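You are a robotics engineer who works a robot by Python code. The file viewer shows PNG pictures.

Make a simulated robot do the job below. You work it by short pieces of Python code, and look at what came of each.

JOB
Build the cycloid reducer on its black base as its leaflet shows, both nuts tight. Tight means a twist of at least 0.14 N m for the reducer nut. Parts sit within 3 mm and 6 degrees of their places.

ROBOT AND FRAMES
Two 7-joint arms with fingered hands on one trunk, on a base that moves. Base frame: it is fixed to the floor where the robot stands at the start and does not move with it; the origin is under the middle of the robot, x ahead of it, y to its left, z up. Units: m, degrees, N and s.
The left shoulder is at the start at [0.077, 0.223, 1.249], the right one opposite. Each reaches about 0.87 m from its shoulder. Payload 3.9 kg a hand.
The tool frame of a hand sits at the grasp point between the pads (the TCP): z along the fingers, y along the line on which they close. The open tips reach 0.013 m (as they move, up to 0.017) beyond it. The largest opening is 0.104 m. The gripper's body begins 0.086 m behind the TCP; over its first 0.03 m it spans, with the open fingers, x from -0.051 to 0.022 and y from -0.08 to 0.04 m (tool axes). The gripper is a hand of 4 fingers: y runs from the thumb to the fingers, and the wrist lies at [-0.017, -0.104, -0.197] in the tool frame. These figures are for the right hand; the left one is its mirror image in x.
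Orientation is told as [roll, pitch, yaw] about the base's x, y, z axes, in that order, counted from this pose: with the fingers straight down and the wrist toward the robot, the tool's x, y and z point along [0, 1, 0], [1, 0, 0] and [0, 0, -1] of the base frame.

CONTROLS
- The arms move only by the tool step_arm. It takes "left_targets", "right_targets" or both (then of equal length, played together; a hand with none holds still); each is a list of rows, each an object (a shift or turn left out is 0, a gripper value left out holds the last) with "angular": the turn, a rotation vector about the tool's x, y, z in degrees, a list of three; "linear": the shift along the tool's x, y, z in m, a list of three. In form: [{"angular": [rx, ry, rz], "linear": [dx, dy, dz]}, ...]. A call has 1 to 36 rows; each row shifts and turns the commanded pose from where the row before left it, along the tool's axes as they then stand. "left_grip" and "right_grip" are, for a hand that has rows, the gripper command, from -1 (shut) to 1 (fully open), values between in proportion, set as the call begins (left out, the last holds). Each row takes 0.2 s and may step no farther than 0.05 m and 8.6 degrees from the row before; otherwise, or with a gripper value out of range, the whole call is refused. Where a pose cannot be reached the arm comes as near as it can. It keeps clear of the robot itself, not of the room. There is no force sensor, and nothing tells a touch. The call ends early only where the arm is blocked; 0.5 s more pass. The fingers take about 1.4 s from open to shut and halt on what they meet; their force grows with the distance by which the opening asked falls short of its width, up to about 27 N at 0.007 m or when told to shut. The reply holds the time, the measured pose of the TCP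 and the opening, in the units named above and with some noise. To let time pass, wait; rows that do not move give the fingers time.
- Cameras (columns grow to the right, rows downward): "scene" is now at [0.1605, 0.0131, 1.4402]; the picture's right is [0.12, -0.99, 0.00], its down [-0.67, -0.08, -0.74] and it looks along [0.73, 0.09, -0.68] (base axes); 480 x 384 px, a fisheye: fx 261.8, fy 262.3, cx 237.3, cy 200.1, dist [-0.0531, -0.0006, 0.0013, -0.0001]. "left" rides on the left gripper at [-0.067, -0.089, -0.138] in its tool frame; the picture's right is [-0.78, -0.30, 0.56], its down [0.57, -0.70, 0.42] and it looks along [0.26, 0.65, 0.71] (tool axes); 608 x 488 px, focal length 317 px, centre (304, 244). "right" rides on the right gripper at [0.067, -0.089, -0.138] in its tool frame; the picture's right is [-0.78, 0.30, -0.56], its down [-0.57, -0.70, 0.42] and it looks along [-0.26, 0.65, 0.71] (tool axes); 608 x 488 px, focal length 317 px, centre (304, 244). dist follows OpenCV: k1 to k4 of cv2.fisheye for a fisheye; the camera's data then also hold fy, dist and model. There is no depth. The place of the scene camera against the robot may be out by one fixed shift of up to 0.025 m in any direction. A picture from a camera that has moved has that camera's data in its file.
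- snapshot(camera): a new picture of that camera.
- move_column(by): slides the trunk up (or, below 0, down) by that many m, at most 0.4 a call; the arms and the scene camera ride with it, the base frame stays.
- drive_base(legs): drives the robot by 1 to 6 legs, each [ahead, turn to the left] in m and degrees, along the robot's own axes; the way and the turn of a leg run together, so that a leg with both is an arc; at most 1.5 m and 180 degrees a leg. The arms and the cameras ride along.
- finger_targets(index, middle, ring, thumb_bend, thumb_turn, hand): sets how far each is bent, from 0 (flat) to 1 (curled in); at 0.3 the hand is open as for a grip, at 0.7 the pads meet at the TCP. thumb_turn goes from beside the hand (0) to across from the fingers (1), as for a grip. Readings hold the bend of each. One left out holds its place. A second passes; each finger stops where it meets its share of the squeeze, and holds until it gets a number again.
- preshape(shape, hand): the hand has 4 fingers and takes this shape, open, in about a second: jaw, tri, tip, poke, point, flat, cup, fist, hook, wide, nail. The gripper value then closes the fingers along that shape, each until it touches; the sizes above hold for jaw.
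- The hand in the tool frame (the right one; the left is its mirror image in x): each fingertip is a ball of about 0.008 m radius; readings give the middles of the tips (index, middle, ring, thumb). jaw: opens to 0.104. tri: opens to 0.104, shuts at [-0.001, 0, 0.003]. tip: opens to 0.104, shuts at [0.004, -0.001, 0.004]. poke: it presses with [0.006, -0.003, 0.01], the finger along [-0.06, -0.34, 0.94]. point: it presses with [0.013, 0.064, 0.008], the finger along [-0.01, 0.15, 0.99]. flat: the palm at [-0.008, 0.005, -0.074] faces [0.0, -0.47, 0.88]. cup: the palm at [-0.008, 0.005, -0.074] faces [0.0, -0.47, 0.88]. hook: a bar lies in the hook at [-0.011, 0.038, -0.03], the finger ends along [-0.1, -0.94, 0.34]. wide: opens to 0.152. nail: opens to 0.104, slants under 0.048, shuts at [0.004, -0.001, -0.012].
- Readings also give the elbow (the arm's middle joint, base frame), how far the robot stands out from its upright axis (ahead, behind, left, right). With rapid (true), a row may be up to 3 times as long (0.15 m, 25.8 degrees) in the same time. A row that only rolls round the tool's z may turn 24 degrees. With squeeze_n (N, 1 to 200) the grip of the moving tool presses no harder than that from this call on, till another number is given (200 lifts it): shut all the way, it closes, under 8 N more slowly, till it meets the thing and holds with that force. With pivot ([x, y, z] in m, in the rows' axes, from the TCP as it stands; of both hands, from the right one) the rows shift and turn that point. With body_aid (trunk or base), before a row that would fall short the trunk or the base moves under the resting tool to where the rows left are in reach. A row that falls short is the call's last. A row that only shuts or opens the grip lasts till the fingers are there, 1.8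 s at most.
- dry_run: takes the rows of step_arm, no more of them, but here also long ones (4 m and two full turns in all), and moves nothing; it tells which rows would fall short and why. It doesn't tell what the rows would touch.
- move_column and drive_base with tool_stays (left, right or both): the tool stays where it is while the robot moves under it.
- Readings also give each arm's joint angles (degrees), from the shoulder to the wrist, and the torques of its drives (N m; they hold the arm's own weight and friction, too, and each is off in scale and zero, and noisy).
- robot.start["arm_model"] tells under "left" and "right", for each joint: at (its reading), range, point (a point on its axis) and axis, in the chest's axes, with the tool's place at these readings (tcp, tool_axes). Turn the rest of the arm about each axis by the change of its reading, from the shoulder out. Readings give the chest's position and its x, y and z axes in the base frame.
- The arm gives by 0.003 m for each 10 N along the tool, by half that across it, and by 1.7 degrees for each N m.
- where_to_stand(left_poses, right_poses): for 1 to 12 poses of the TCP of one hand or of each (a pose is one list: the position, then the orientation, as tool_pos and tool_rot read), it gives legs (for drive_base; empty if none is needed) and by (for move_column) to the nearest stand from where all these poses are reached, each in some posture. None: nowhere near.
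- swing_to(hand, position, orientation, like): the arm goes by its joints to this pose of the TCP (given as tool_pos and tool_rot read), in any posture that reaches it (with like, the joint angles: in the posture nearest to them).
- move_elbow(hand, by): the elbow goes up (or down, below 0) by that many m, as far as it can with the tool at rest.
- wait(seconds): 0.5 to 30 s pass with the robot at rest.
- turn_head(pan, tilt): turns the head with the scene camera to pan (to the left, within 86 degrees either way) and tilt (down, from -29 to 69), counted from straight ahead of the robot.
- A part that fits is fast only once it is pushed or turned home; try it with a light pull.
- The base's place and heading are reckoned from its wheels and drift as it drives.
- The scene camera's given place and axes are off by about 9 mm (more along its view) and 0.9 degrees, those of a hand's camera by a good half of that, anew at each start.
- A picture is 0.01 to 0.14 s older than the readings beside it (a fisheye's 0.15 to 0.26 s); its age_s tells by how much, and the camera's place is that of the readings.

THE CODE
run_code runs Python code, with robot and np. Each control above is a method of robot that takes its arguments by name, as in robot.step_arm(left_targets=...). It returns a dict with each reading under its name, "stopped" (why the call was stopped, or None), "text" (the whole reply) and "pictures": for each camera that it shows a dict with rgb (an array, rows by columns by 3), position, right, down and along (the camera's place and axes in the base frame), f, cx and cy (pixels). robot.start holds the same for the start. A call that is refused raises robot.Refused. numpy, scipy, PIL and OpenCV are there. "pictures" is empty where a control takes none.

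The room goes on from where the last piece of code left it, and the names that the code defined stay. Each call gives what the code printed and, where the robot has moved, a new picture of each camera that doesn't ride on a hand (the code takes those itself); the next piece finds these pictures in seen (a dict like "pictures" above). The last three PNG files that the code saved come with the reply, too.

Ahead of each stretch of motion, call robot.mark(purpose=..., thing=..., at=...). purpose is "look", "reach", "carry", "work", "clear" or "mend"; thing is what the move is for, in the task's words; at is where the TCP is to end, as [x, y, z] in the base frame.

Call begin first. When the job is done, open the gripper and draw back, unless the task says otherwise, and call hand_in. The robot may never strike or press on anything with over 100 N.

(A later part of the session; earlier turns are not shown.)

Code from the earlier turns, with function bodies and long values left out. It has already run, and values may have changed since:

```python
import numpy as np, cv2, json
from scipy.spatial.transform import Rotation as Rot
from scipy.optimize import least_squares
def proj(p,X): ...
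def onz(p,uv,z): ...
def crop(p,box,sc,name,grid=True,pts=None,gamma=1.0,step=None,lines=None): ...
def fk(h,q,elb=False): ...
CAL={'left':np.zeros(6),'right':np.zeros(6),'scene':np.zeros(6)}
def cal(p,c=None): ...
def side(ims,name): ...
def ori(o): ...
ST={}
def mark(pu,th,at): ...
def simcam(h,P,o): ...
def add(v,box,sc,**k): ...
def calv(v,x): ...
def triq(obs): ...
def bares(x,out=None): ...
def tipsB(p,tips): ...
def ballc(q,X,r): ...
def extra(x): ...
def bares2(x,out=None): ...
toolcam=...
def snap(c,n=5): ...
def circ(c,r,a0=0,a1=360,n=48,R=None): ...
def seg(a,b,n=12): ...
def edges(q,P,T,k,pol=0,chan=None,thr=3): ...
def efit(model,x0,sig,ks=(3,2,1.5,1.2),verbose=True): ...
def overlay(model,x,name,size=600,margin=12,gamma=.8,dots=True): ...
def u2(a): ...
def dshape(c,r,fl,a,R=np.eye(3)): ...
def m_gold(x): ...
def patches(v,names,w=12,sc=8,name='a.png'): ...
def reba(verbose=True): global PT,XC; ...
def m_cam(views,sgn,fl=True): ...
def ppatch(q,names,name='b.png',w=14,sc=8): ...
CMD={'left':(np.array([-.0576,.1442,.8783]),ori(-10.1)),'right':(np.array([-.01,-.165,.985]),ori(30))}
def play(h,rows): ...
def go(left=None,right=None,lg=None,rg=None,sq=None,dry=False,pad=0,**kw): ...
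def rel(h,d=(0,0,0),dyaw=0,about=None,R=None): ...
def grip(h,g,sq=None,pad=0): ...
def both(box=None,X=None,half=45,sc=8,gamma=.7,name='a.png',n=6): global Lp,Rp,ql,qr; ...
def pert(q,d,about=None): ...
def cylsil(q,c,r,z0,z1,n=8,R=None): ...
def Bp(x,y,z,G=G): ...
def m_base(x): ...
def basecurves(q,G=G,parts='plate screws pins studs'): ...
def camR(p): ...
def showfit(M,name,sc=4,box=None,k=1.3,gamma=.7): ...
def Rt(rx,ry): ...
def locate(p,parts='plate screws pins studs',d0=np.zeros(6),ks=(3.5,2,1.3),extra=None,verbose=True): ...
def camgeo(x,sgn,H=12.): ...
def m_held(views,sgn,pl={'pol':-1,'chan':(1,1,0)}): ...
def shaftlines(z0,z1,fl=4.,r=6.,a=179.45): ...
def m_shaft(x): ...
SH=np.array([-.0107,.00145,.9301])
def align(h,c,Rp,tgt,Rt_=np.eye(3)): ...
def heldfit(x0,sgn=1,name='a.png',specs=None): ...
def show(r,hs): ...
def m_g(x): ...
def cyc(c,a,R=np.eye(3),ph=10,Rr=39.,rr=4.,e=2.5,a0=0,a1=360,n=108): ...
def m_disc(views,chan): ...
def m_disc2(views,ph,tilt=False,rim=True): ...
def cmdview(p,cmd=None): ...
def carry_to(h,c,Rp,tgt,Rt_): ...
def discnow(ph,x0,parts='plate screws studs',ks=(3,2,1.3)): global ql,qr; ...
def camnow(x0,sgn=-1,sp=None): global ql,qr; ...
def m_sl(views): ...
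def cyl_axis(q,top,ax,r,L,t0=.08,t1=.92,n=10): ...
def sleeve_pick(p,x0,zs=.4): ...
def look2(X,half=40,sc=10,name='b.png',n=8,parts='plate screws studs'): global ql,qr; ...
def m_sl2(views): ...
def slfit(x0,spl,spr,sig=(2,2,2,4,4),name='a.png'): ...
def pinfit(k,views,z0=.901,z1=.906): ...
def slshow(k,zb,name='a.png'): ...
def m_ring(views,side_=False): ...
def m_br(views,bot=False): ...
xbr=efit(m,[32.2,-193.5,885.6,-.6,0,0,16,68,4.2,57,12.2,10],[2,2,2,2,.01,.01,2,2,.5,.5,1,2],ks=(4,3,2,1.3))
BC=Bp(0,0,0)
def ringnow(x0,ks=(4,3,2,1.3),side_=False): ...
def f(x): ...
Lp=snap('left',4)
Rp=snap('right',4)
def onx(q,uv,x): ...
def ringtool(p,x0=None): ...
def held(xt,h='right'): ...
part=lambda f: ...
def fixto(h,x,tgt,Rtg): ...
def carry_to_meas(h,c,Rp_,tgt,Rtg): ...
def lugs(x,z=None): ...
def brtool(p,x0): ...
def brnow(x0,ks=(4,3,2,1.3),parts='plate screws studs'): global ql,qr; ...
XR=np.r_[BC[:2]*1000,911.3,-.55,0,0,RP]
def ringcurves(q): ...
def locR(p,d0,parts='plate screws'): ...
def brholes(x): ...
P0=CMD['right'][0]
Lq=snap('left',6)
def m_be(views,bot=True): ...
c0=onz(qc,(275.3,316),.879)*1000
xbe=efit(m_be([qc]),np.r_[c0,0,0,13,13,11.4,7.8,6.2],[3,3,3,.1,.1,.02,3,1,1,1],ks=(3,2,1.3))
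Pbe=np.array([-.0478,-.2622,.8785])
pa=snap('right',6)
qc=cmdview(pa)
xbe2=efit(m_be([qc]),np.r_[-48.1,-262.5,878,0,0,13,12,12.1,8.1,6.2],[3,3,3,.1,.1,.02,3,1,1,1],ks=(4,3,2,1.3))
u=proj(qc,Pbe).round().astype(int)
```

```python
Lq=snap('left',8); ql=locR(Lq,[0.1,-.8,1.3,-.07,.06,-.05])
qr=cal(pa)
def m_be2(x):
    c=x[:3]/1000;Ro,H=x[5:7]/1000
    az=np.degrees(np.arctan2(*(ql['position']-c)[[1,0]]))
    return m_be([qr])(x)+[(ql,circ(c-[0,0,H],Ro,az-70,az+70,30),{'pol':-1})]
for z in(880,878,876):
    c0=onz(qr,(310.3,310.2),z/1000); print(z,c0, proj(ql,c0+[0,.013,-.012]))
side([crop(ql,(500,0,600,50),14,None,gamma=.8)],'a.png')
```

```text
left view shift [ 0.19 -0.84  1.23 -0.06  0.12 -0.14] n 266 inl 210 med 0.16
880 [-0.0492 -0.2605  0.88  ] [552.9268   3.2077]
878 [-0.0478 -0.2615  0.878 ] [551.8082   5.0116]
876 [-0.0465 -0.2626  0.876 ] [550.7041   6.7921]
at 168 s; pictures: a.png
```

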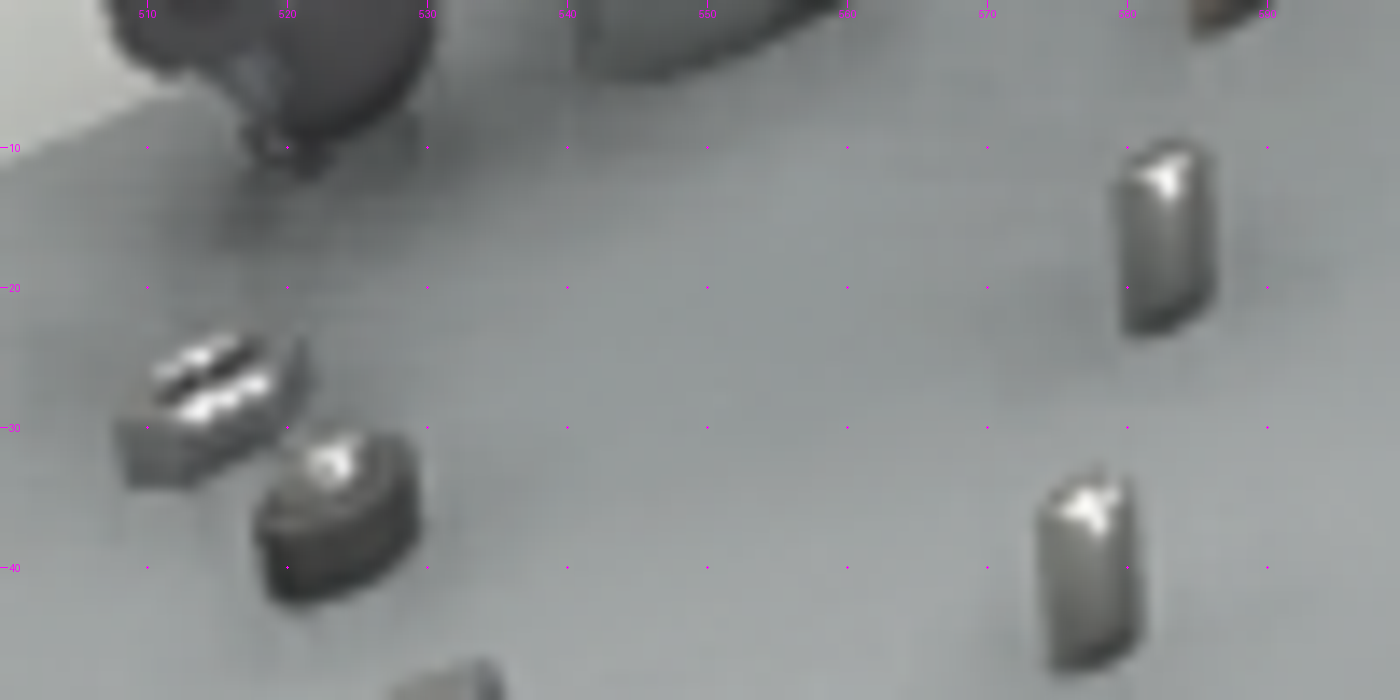

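```python
r=grip('right',-1,sq=14,pad=2)
BEP=np.array([12.8,12,11.9,7.7,6.0])
def betool(p,x0):
    q=cmdview(p,(np.zeros(3),ori(0)))
    return efit(m_be([q]),np.r_[x0[:5],BEP],[3,3,1,5,5]+[.01]*5,ks=(5,4,3,2,1.3)),q
w1=rel('right',(0,0,30))
mark('carry','bearing',np.r_[BC[:2],.95])
r=go(right=[w1],v=.012)
pa=snap('right',4)
be1,q=betool(pa,[-1,0,0,0,2]); 
Lq=snap('left',4)
side([showfit(m_be([q])(be1),None,8),crop(q,(250,240,380,380),6,None,gamma=.7)],'a.png')
```

```text
right at [ -47.1 -261.   880.4] err [0.7 1.2 1.9] rpy [-0.14 -1.95  0.07] w 0.0167 q [78.3, 91.5, -107.0, 127.2, -148.7, 41.2, -93.5] tips [[8.7, 17.3, 3.2], [-11.2, 15.9, 3.7], [-30.5, -7.1, -59.8], [0.1, -17.3, 2.5]]
   tq [9.06, 2.96, 5.51, -0.66, 0.21, -0.2, -0.09]
right at [ -47.6 -260.6  910.7] err [0.2 1.6 2.2] rpy [-0.22 -2.    0.06] w 0.0164 q [84.6, 95.3, -109.5, 129.4, -142.7, 41.2, -98.4] tips [[8.7, 17.3, 3.2], [-11.3, 15.2, 5.2], [-29.7, -4.8, -63.8], [0.1, -17.3, 2.5]]
   tq [8.62, 2.21, 6.05, -1.13, 0.25, -0.2, -0.12]
fit [-1.62  0.6   1.69  3.12  6.6  12.8  12.   11.9   7.7   6.  ] sd [0.19 0.14 0.3  0.35 0.36 0.01 0.01 0.01 0.01 0.01] n 74 med 0.35
at 171 s; pictures: scene, a.png
```

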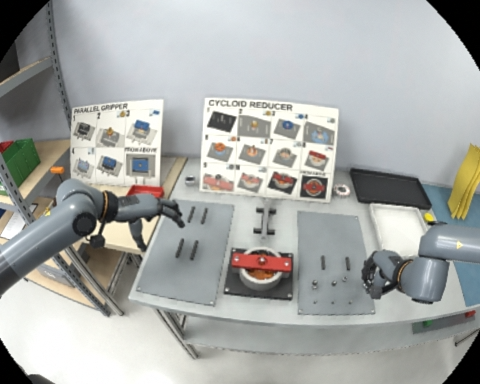

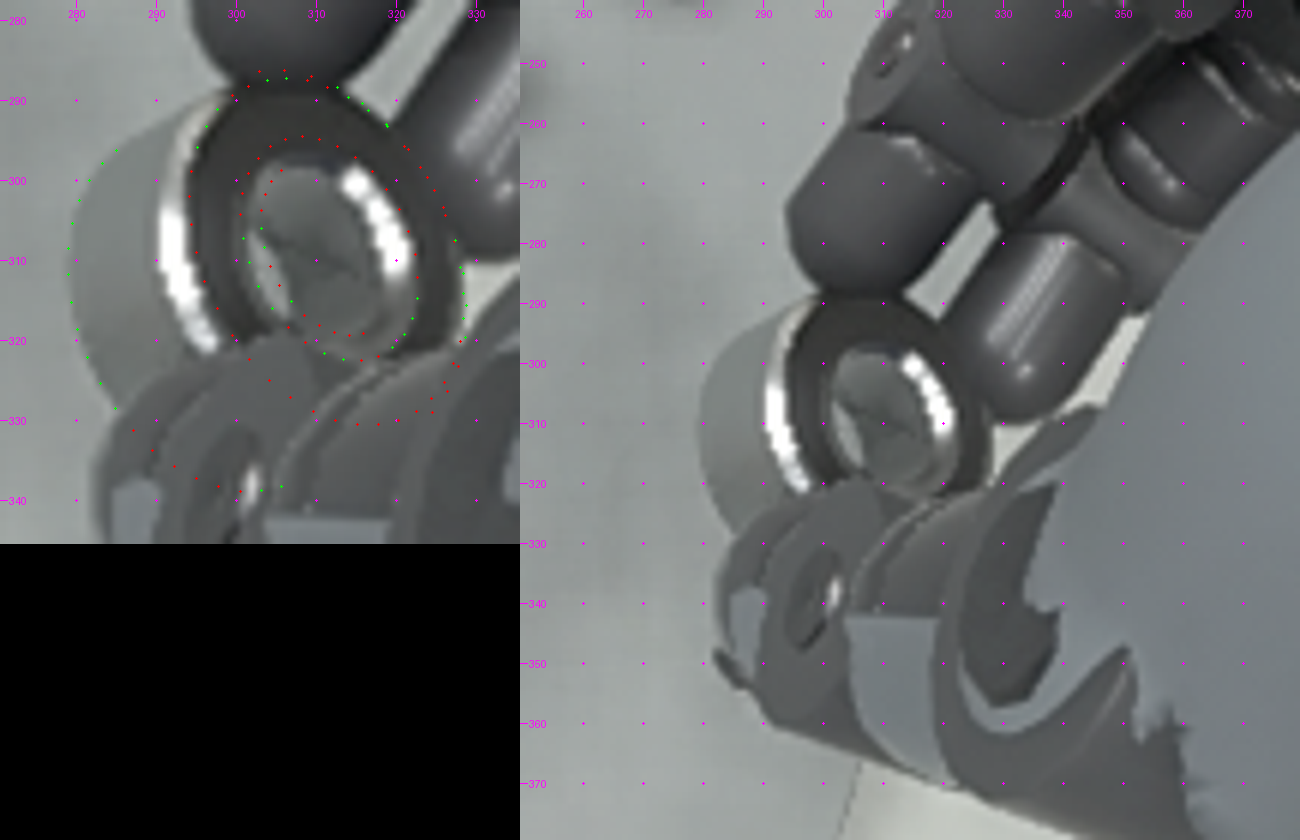

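```python
tg=np.array([SH[0]+.0003,SH[1]-.0022,.947]); print(SH)
mark('carry','bearing',tg)
o=[0,-2,0]
r=go(right=[([-.043,-.235,.937],o),([-.025,-.12,.956],o),(tg,o)],v=.04)
def views(X,half=40,sc=10,n=8):
    global ql,qr
    both(X=np.asarray(X),half=half,sc=sc,n=n,name='b.png')
    ql=locB(Lp,[0.1,-.8,1.3,-.07,.06,-.05]); qr=locB(Rp,[.7,-.8,0,0,-.1,.1])
XB=np.r_[BC[0]*1000-.15,BC[1]*1000+.2,921.35,-.57,0,0,xbr[6:]]
def bcurves(q):
    M=m_br([q],True)(XB); return [M[0]]+M[3:]+[m_ring([q],True)(XR)[i] for i in(0,1,2,-1)]
def locB(p,d0): return locate(p,'plate screws',d0=d0,ks=(4,3,2,1.3),extra=bcurves)
views([SH[0],SH[1],.936],half=36,sc=11)
```

```text
[-0.0107  0.0014  0.9301]
right at [ -5.8  -0.8 952.6] err [ 4.6 -0.   5.6] rpy [-0.5  -2.56 -0.54] w 0.0145 q [90.3, 45.9, -92.4, 111.8, -130.4, 71.7, -82.4] tips [[8.9, 10.8, 1.8], [-11.0, 20.8, 6.2], [-30.3, -4.8, -63.5], [-0.3, -4.8, -1.2]]
   tq [9.87, -2.52, 5.4, 2.36, 2.56, -1.67, 0.07]
left view shift [-0.74 -3.77  1.37  0.25  0.09 -0.16] n 396 inl 325 med 0.15
right view shift [ 0.19 -2.99  1.28  0.09  0.08  0.06] n 345 inl 292 med 0.15
at 173 s; pictures: scene, b.png
```

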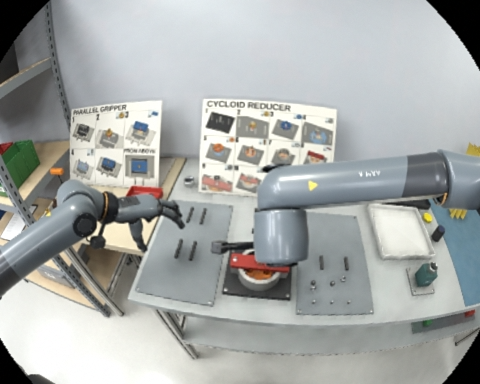

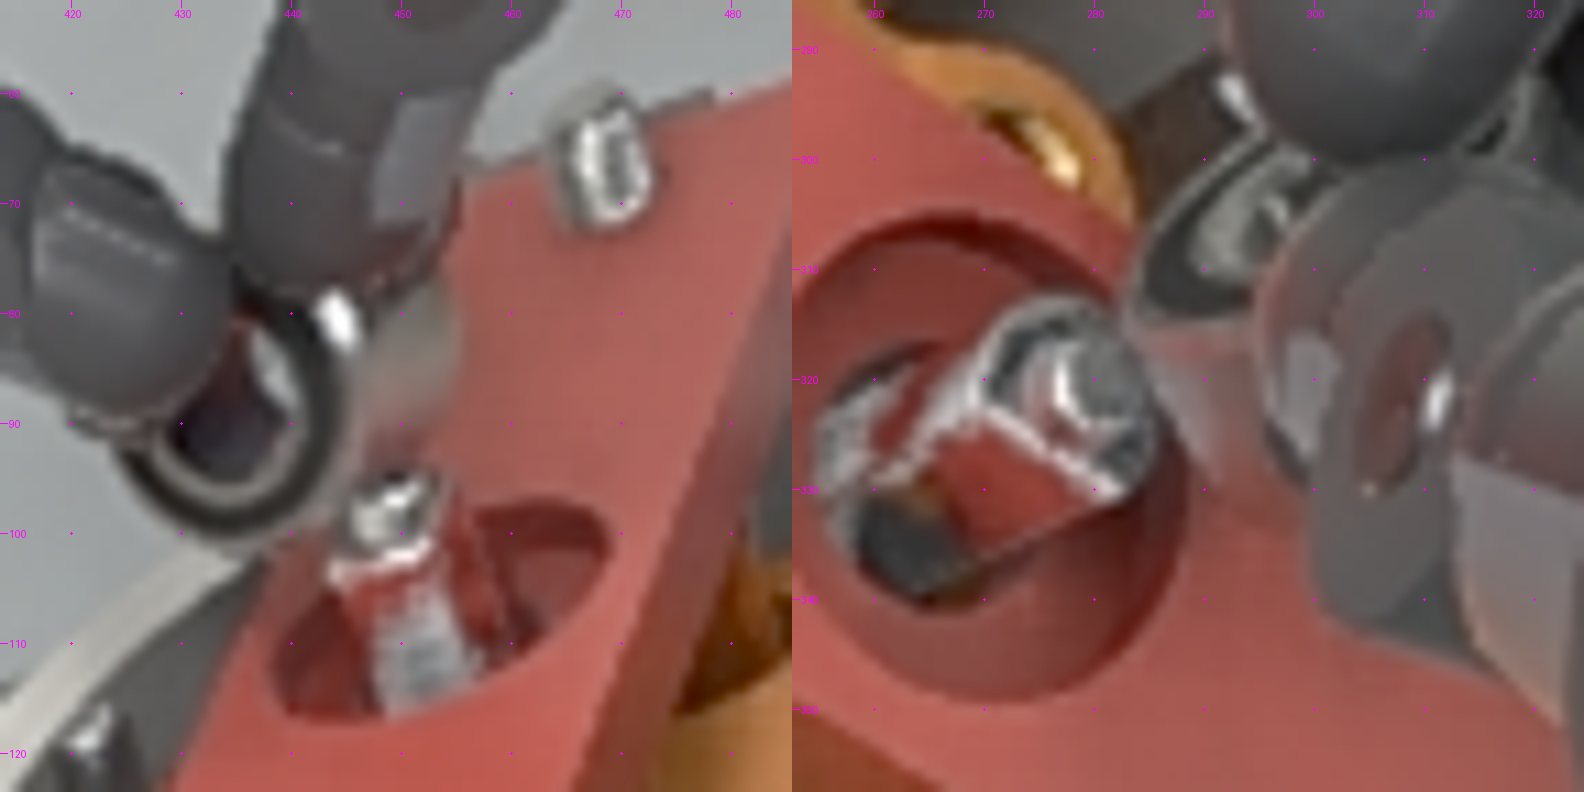

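```python
print(r['text'][:1500])
crop(ql,(385,20,505,140),9,'a.png',gamma=.6)
crop(qr,(235,240,365,370),9,'b.png',gamma=.6)
S=snap('scene',6); crop(S,(215,225,305,305),10,'c.png',gamma=.8)
```

```text
time: 172.7
left_tool_pos: [0.6983, 0.2716, 0.9685]
left_tool_rot: [-3.0, -11.9, -12.4]
left_width: 0.086
left_shape: tri
left_bend: [0.37, 0.37, 0.95, 0.37, 0.99]
left_fingertips: [[-0.0112, 0.0507, 0.0044], [0.011, 0.0515, 0.0046], [0.0306, -0.0074, -0.0533], [0.0009, -0.0522, 0.0028]]
left_joint angles: [0.6, 73.5, -13.2, 127.3, 78.5, -42.0, -8.3]
left_joint torques: [8.41, 8.78, 8.08, 4.32, -0.59, 0.82, 0.0]
left_elbow: [0.2134, 0.285, 1.1556]
right_tool_pos: [0.8157, 0.068, 0.9551]
right_tool_rot: [-0.4, -2.5, 31.0]
right_width: 0.0145
right_shape: tri
right_bend: [0.7, 0.59, 1.0, 0.64, 1.0]
right_fingertips: [[0.0089, 0.0108, 0.0018], [-0.011, 0.0208, 0.0062], [-0.0303, -0.0048, -0.0635], [-0.0003, -0.0048, -0.0012]]
right_joint angles: [90.3, 45.9, -92.4, 111.8, -130.4, 71.7, -82.4]
right_joint torques: [9.87, -2.52, 5.4, 2.36, 2.56, -1.67, 0.07]
right_elbow: [0.8654, -0.2747, 1.2999]
right joints allow a turn about the tool's z of: [320.0, -50.0]
trunk travel left (down, up): [-0.695, 0.245]
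robot x, y, heading: [0.391, -0.1933, 32.2]
stands out: [0.568, 0.239, 0.574, 0.395]
chest position: [0.3939, -0.193, 1.2444]
chest axes: [[0.8481, 0.5298, -0.001], [-0.5298, 0.8481, 0.001], [0.0014, -0.0003, 1.0]]
head pan, tilt: [6.7, 42.6]
at 173 s; pictures: a.png, b.png, c.png
```

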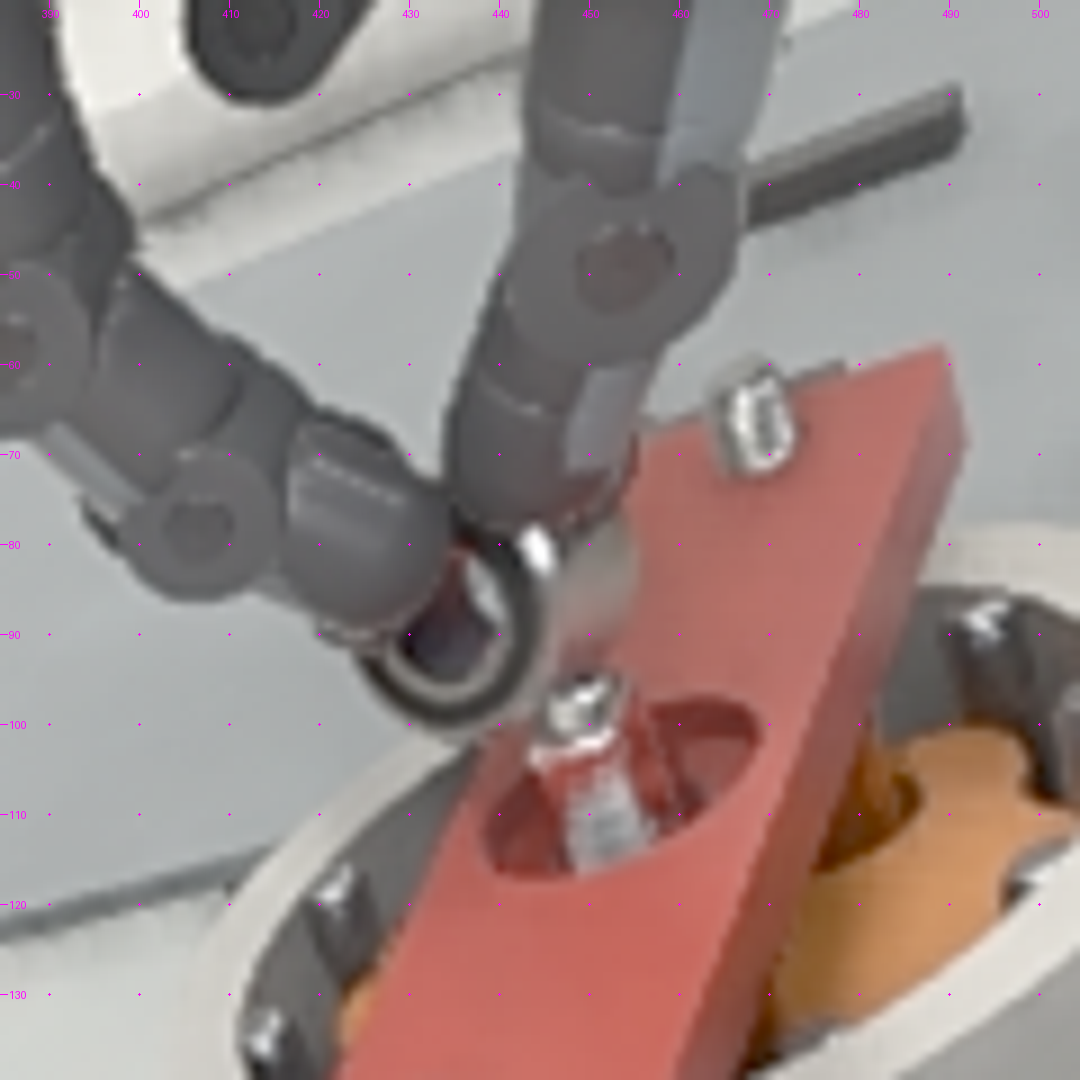

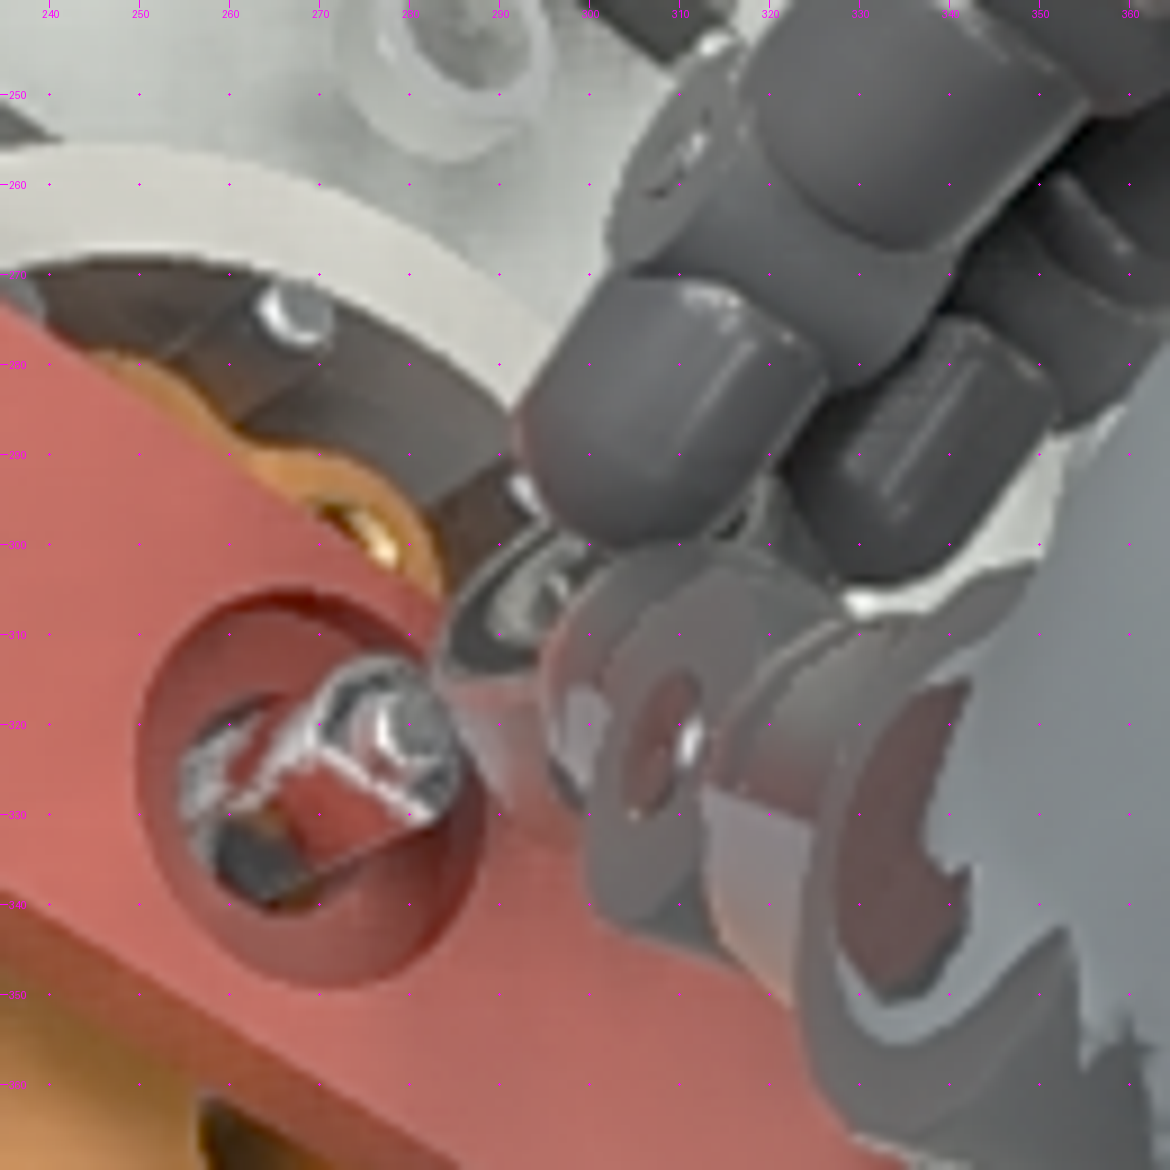

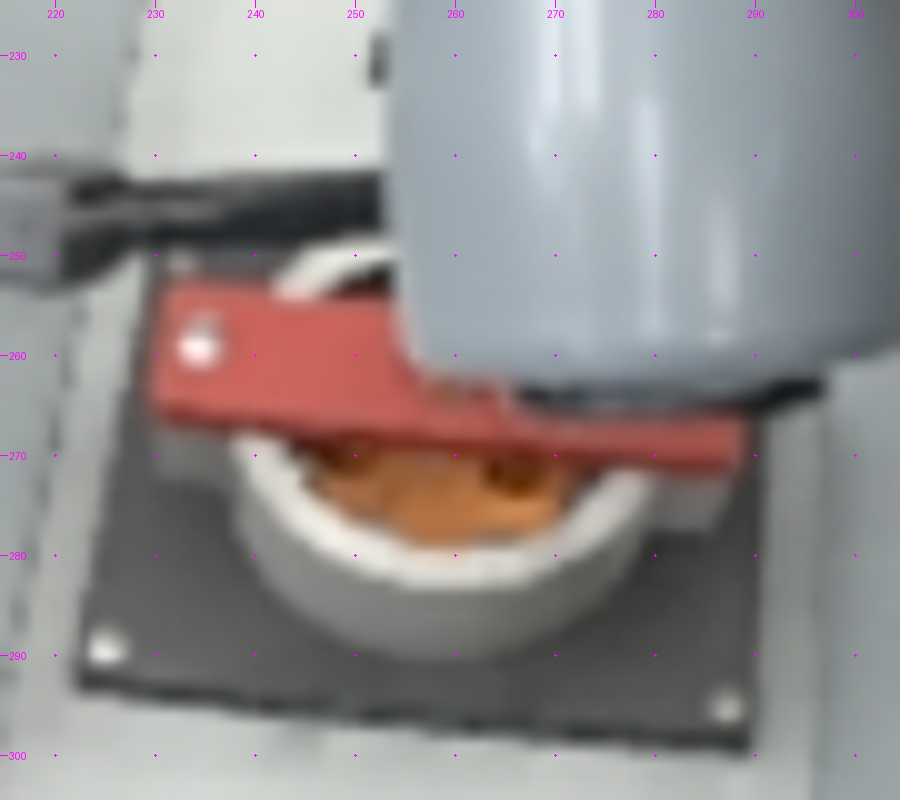

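```python
X=triq([(ql,(433.3,87)),(qr,(300,304))]); print(X)
def Rax(az,el): 
    a=np.array([np.cos(np.radians(el))*np.cos(np.radians(az)),np.cos(np.radians(el))*np.sin(np.radians(az)),np.sin(np.radians(el))])
    e1=np.cross([0,0,1],a);e1/=np.linalg.norm(e1);return np.c_[e1,np.cross(a,e1),a]
def dcurve(q,P,pts):
    U=proj(q,P); return np.array([np.min(np.linalg.norm(U-p,axis=1)) for p in pts])
# hand-picked points: dark seal's outer edge, inner edge, far rim
Lo=np.array([(424.5,92),(427,97),(433.5,100.2),(440,97.5),(443.6,91),(443,85),(439.5,79)]); Li=np.array([(427.3,92),(430,96),(434,97.4),(438.5,95),(441,89.5),(439.5,83)])
Ro_=np.array([(283.7,312),(286,305),(292,299.5),(287,314.3),(293,314.3)]); Ri_=np.array([(289.3,308.5),(291,304),(295,300.8),(292.5,311)])
Lf=np.array([(455.2,85),(454.5,80),(453.7,90)]); Rf=np.array([(291,329.5),(296,331.5)])
def res(x):
    c=x[:3]/1000;R=Rax(x[3],x[4]); C=lambda r,h=0:circ(c-R[:,2]*h,r,n=720,R=R)[0]
    return np.r_[dcurve(ql,C(.0119),Lo),dcurve(ql,C(.0078),Li),dcurve(qr,C(.0119),Ro_),dcurve(qr,C(.0078),Ri_),dcurve(ql,C(.0128,.0115),Lf),.5*dcurve(qr,C(.0128,.0115),Rf)]
best=None
for az in(60,90,120):
  for el in(10,35):
    s=least_squares(res,np.r_[np.array(X)*1000,az,el],loss='soft_l1',diff_step=1e-4,x_scale=[1,1,1,5,5])
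    if best is None or s.cost<best.cost: best=s
xe=best.x; print(xe.round(1),best.cost, best.fun.round(1))
ce=xe[:3]/1000; Re=Rax(xe[3],xe[4]); ae=Re[:,2]; cb=ce-ae*.006; print('centre',cb,'axis',ae)
Cs=[circ(ce-ae*h,.0128,n=60,R=Re)[0] for h in(0,.012)]; print('low',[C[np.argmin(C[:,2])]*1000 for C in Cs])
side([crop(ql,(405,55,475,125),11,None,gamma=.6,lines=[proj(ql,C) for C in Cs]),crop(qr,(265,275,335,345),11,None,gamma=.6,lines=[proj(qr,C) for C in Cs])],'a.png')
def toolpose(q,h='right'):
    t=toolcam(h,CAL[h]); Cw=np.c_[q['right'],q['down'],q['along']]; Ct=np.c_[t['right'],t['down'],t['along']]
    R=Cw@Ct.T; return q['position']-R@t['position'],R
Pt,Rtl=toolpose(qr); print('TCP',Pt,'cmd',CMD['right'][0])
for nm,t in zip(['idx','mid','ring','th'],ST['right_fingertips']):
    W_=Pt+Rtl@t; v=Re.T@(W_-cb)*1000; print(nm,(W_*1000).round(1),'in bearing frame',v.round(1),'r',np.hypot(v[0],v[1]).round(1))
print(Re)
def jac(h,q):
    q=np.array(q,float);p0,R0=fk(h,q);J=np.zeros((6,7))
    for i in range(7):
        d=q.copy();d[i]+=.1;p,R=fk(h,d);J[:3,i]=(p-p0)/np.radians(.1);J[3:,i]=Rot.from_matrix(R@R0.T).as_rotvec()/np.radians(.1)
    return J
J=jac('right',ST['right_joint angles']); dt=np.array(ST['right_joint torques'])-np.array([14.04,3.7,7.2,-1.7,-.07,-.08,0])
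F=np.linalg.lstsq(J[:3].T,-dt,rcond=None)[0]; print('force on hand (chest axes)',F, (J[:3].T@F+dt).round(2))
```

```text
[-0.0001 -0.0018  0.9432]
[  1.9  -3.2 942.   66.8  18.4] 4.900278363524031 [0.5 0.4 1.3 1.6 0.8 1.  1.5 0.3 0.5 0.4 0.  0.4 0.4 0.3 0.1 0.3 0.3 0.4 0.4 0.3 0.2 1.  0.6 0.2 0.2 0.5 0.6]
centre [-0.0004 -0.0084  0.9401] axis [0.3741 0.8723 0.3149]
low [array([  3.4566,   0.5267, 929.8093]), array([ -1.0326,  -9.9407, 926.0304])]
TCP [-0.0055 -0.0039  0.9539] cmd [-0.0104 -0.0008  0.947 ]
idx [  5.4   4.9 952.5] in bearing frame [-0.1  7.2 17.7] r 7.2
mid [ 15.5 -15.1 948.7] in bearing frame [-17.2   8.1   2.8] r 19.0
ring [ -13.3  -33.6 1017.3] in bearing frame [ 1.9 82.2 -2.5] r 82.2
th [-10.3  -4.1 954.9] in bearing frame [10.9 14.   4.7] r 17.7
[[-0.919  -0.1241  0.3741]
 [ 0.3942 -0.2894  0.8723]
 [ 0.      0.9491  0.3149]]
force on hand (chest axes) [ 7.3767 -7.1169  8.7231] [ 0.19 -0.25 -0.08 -0.32  0.47  0.24  0.01]
at 173 s; pictures: a.png
```

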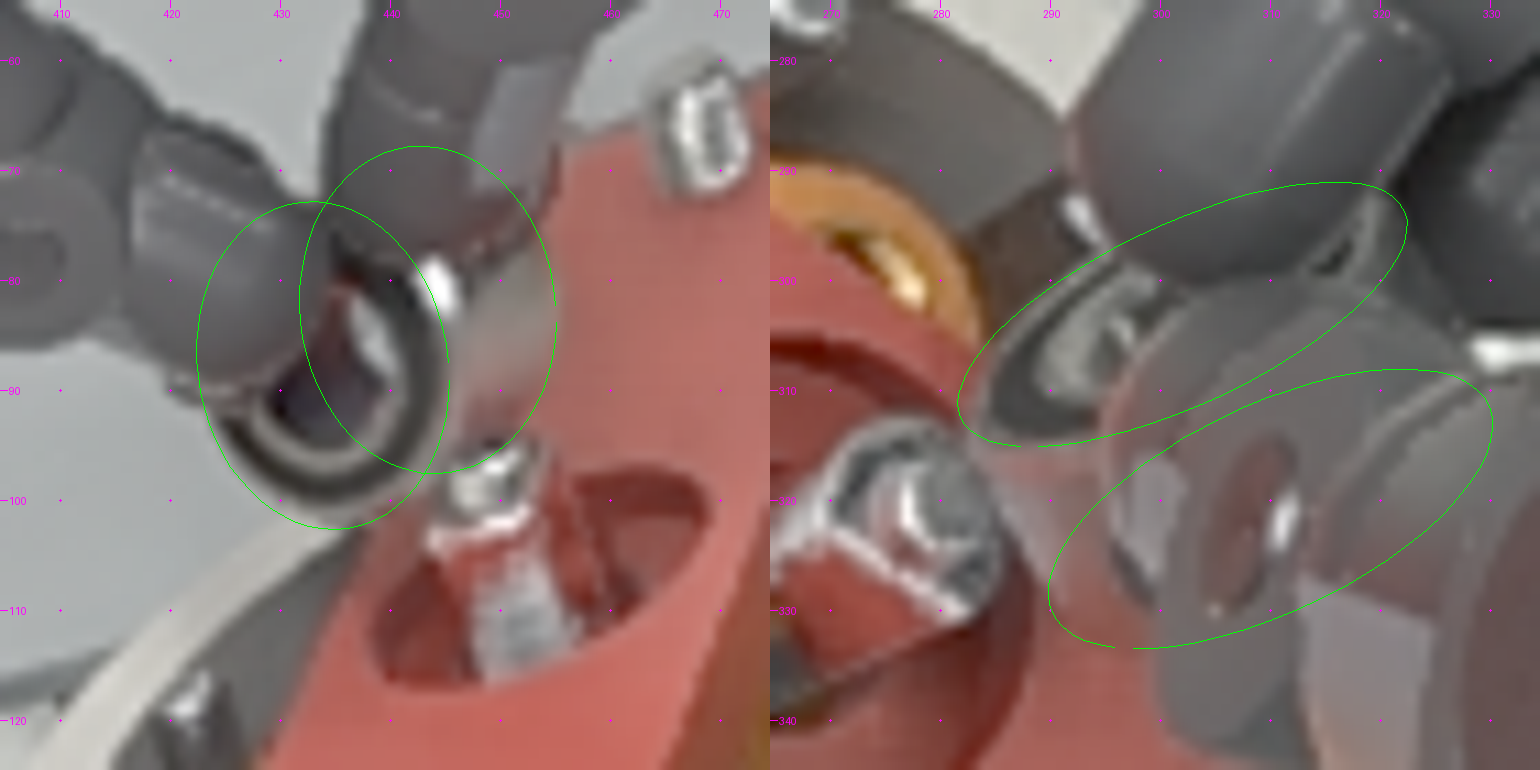

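```python
TQ0=np.array([14.04,3.7,7.2,-1.7,-.07,-.08,0])
def force(r=None,t0=None,h='right'):
    r=r or ST; J=jac(h,r[h+'_joint angles']); dt=np.array(r[h+'_joint torques'])-(TQ0 if t0 is None else t0)
    w=np.array([1/.4,1/.5,1/.3,1/.4,1/.12,1/.12,1/.1])
    F=np.linalg.lstsq(J[:3].T*w[:,None],-dt*w,rcond=None)[0]; print('force on hand',F.round(1),np.linalg.norm(F).round(1)); return F
force()
w1=rel('right',(2.2,-2.7,3.8))
mark('mend','bearing',w1[0])
r=go(right=[w1],n=4,sq=5); force(); print(r['right_bend'])
views([0,-.006,.94],half=40,sc=10,n=6)
```

```text
force on hand [ 9.3 -5.9  7.3] 13.2
right at [ -4.8  -2.1 954.8] err [3.4 1.3 4. ] rpy [-0.11 -2.33 -0.12] w 0.0144 q [90.2, 46.8, -92.4, 112.0, -130.2, 70.8, -83.0] tips [[7.0, 13.9, 2.5], [-10.6, 18.6, 5.7], [-30.3, -5.6, -62.2], [0.1, -10.3, 1.5]]
   tq [12.21, 0.52, 6.24, 0.44, 1.54, -0.83, -0.09]
force on hand [ 6.  -2.4  2.6] 7.0
[0.66, 0.6, 1.0, 0.64, 1.0]
left view shift [-0.09 -1.3   1.16  0.14  0.08 -0.1 ] n 394 inl 322 med 0.17
right view shift [ 1.55  0.08 -0.48  0.01 -0.07  0.05] n 347 inl 291 med 0.15
at 174 s; pictures: scene, b.png
```

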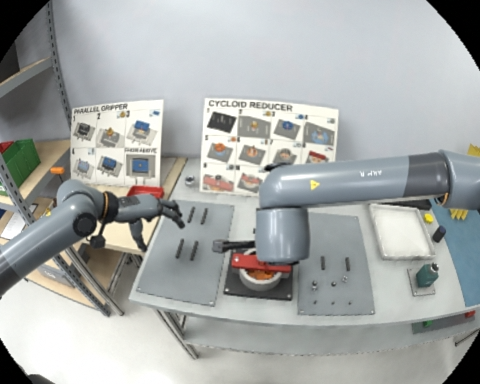

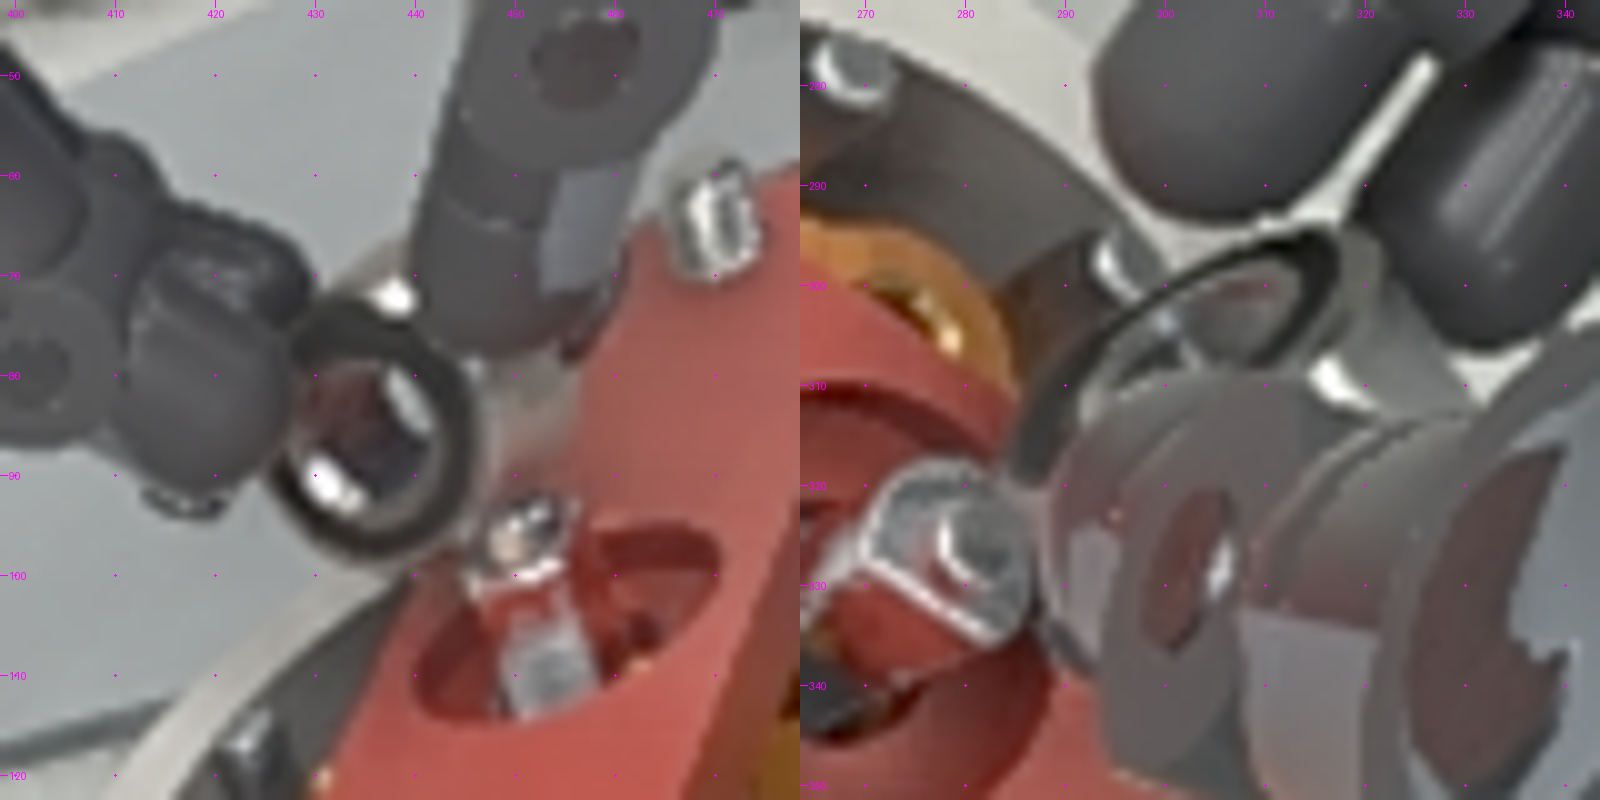

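```python
def m_beE(views):
    def m(x):
        c=x[:3]/1000;R=Rax(x[3],x[4]);out=[]
        for q in views:
            out+=[(q,circ(c,x[5]/1000,n=40,R=R),{'pol':-1,'thr':4}),(q,circ(c,x[6]/1000,n=30,R=R),{'pol':1,'thr':4})]
        return out
    return m
def beE(x0,ks=(3,2,1.3)):
    x=efit(m_beE([ql,qr]),np.r_[x0[:5],11.6,8.0],[2,2,2,8,8,.3,.3],ks=ks)
    ce=x[:3]/1000; Re=Rax(x[3],x[4]); ae=Re[:,2]; cb=ce-ae*.006; print('centre',cb*1000,'axis',ae)
    Cs=[circ(ce-ae*h,r_,n=60,R=Re)[0] for h,r_ in((.0005,.0128),(.0115,.0128),(0,x[5]/1000),(0,x[6]/1000))]; print('low',[(C[np.argmin(C[:,2])]*1000).round(1) for C in Cs[:2]])
    ims=[]
    for q in(ql,qr):
        u=proj(q,cb).round().astype(int); ims.append(crop(q,(u[0]-35,u[1]-35,u[0]+35,u[1]+35),11,None,gamma=.6,lines=[proj(q,C) for C in Cs]))
    side(ims,'a.png')
    Pt,Rtl=toolpose(qr); print('TCP',(Pt*1000).round(1),'cmd',CMD['right'][0]*1000)
    for nm,t in list(zip(['idx','mid','ring','th'],ST['right_fingertips']))+[('shaft',None)]:
        if nm=='ring': continue
        W_=Pt+Rtl@t if t is not None else np.array(SH); v=Re.T@(W_-cb)*1000; print(nm,(W_*1000).round(1),'in bearing frame',v.round(1),'r',np.hypot(v[0],v[1]).round(1),'ang',np.degrees(np.arctan2(v[1],v[0])).round(0))
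    return x
X=triq([(ql,(435,85.5)),(qr,(301,309))])*1000; print(X)
xe=beE(np.r_[X,66,20])
```

```text
[  0.3866  -2.063  942.4643]
fit [  1.91  -1.96 941.88  73.25  11.27  11.15   7.79] sd [0.06 0.06 0.08 0.32 0.27 0.05 0.05] n 122 med 0.28
centre [  0.2183  -7.5897 940.7089] axis [0.2827 0.9391 0.1954]
low [array([  2.5,  -0. , 929.2]), array([ -0.6, -10.4, 927.1])]
TCP [ -3.3  -2.  954.3] cmd [ -8.2   -3.45 950.8 ]
idx [ 10.7   4.9 952.4] in bearing frame [-6.4  8.5 17. ] r 10.7 ang 127.0
mid [ 15.5 -12.7 949.4] in bearing frame [-16.1   8.6   1.3] r 18.3 ang 152.0
th [-13.5  -1.9 952.4] in bearing frame [14.8 11.1  3.7] r 18.5 ang 37.0
shaft [-10.7   1.4 930.1] in bearing frame [ 13.1 -11.5   3.3] r 17.4 ang -41.0
at 174 s; pictures: a.png
```

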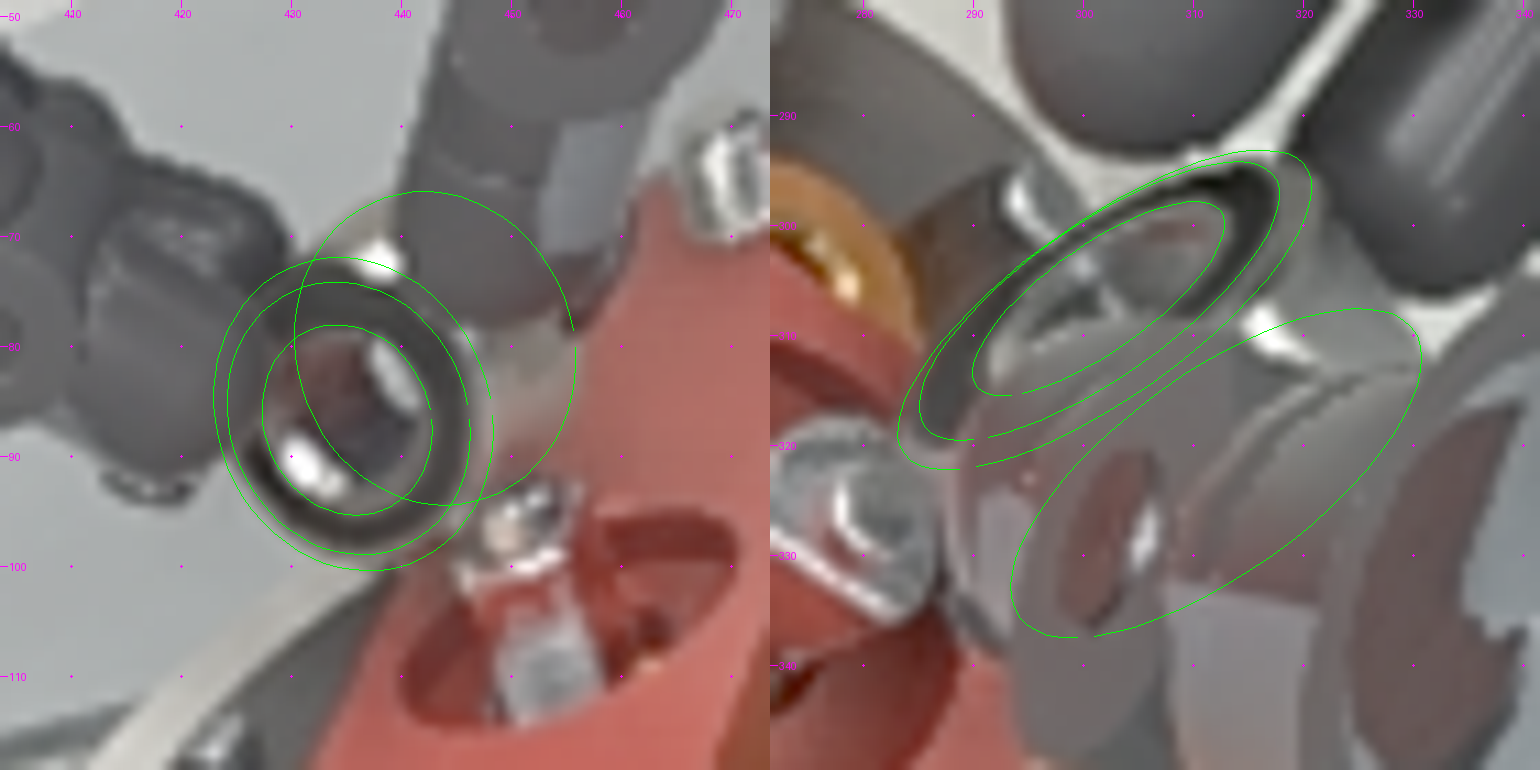

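```python
w1=rel('right',(-.8,-5,-1.0))
mark('mend','bearing',w1[0])
r=go(right=[w1],n=4,sq=4); force(); print(r['right_bend'])
views([0,-.010,.94],half=40,sc=10,n=6)
```

```text
right at [ -5.6  -7.2 952.3] err [3.4 1.2 2.5] rpy [-0.05 -2.41 -0.17] w 0.0145 q [90.0, 47.6, -92.6, 112.7, -130.5, 70.6, -82.9] tips [[7.0, 13.9, 2.5], [-11.3, 18.1, 5.3], [-30.0, -5.3, -61.0], [0.2, -10.7, 2.7]]
   tq [11.62, 0.65, 6.55, 0.42, 1.35, -0.93, -0.01]
force on hand [ 5.1 -3.1  3.4] 6.9
[0.66, 0.61, 1.0, 0.65, 1.0]
left view shift [-0.1  -0.23  0.69  0.16  0.18 -0.17] n 394 inl 325 med 0.14
right view shift [ 0.94  0.56  0.78 -0.04  0.07  0.07] n 355 inl 294 med 0.15
at 175 s; pictures: scene, b.png
```

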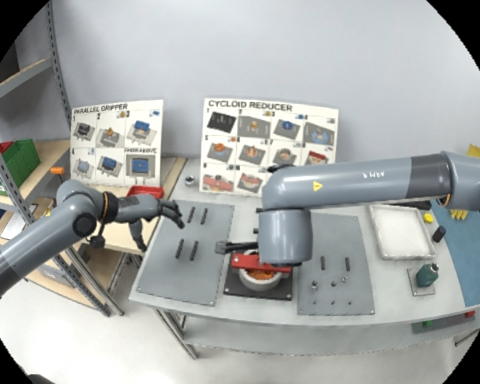

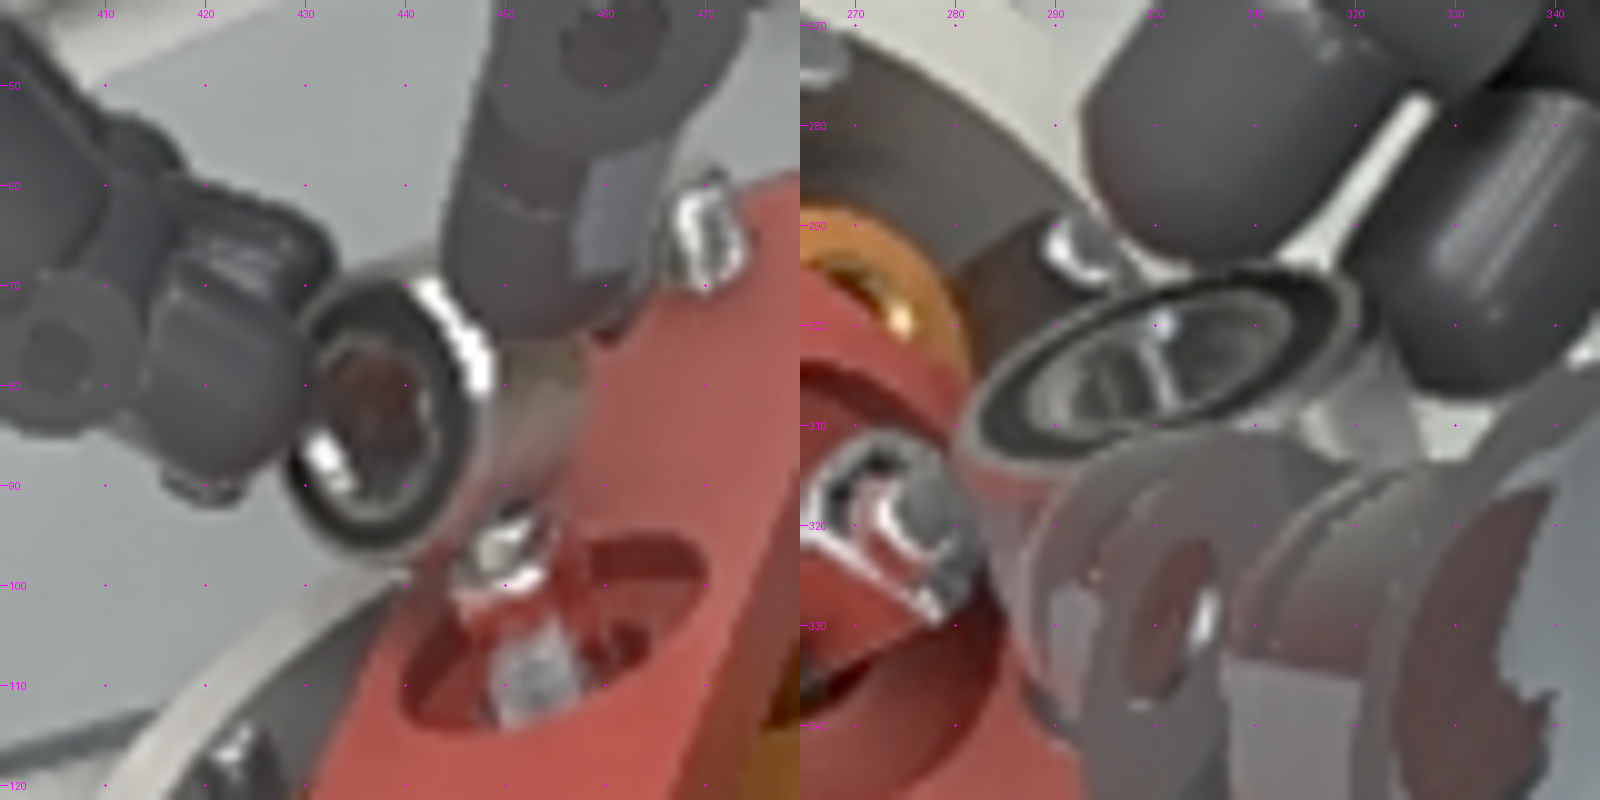

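```python
X=triq([(ql,(437.3,83.3)),(qr,(300.5,304.3))])*1000; print(X)
xe=beE(np.r_[X,62,22],ks=(4,3,2,1.3))
```

```text
[ -0.1449  -4.5129 943.0039]
fit [  0.59  -4.63 942.43  64.67  22.17  10.81   8.01] sd [0.07 0.06 0.08 0.28 0.24 0.04 0.04] n 132 med 0.24
centre [ -1.7835  -9.652  940.164 ] axis [0.3962 0.837  0.3774]
low [array([  2.5,  -0.7, 930.4]), array([ -1.9,  -9.9, 926.2])]
TCP [ -4.6  -6.6 953.1] cmd [ -9.    -8.45 949.8 ]
idx [  9.4   0.3 951.2] in bearing frame [-5.9  5.  16.9] r 7.7 ang 140.0
mid [ 13.7 -18.  948.6] in bearing frame [-17.6   8.1   2.3] r 19.4 ang 155.0
th [-15.2  -6.4 950. ] in bearing frame [13.5 10.2  1.1] r 16.9 ang 37.0
shaft [-10.7   1.4 930.1] in bearing frame [ 12.8 -11.7   2. ] r 17.3 ang -42.0
at 175 s; pictures: a.png
```

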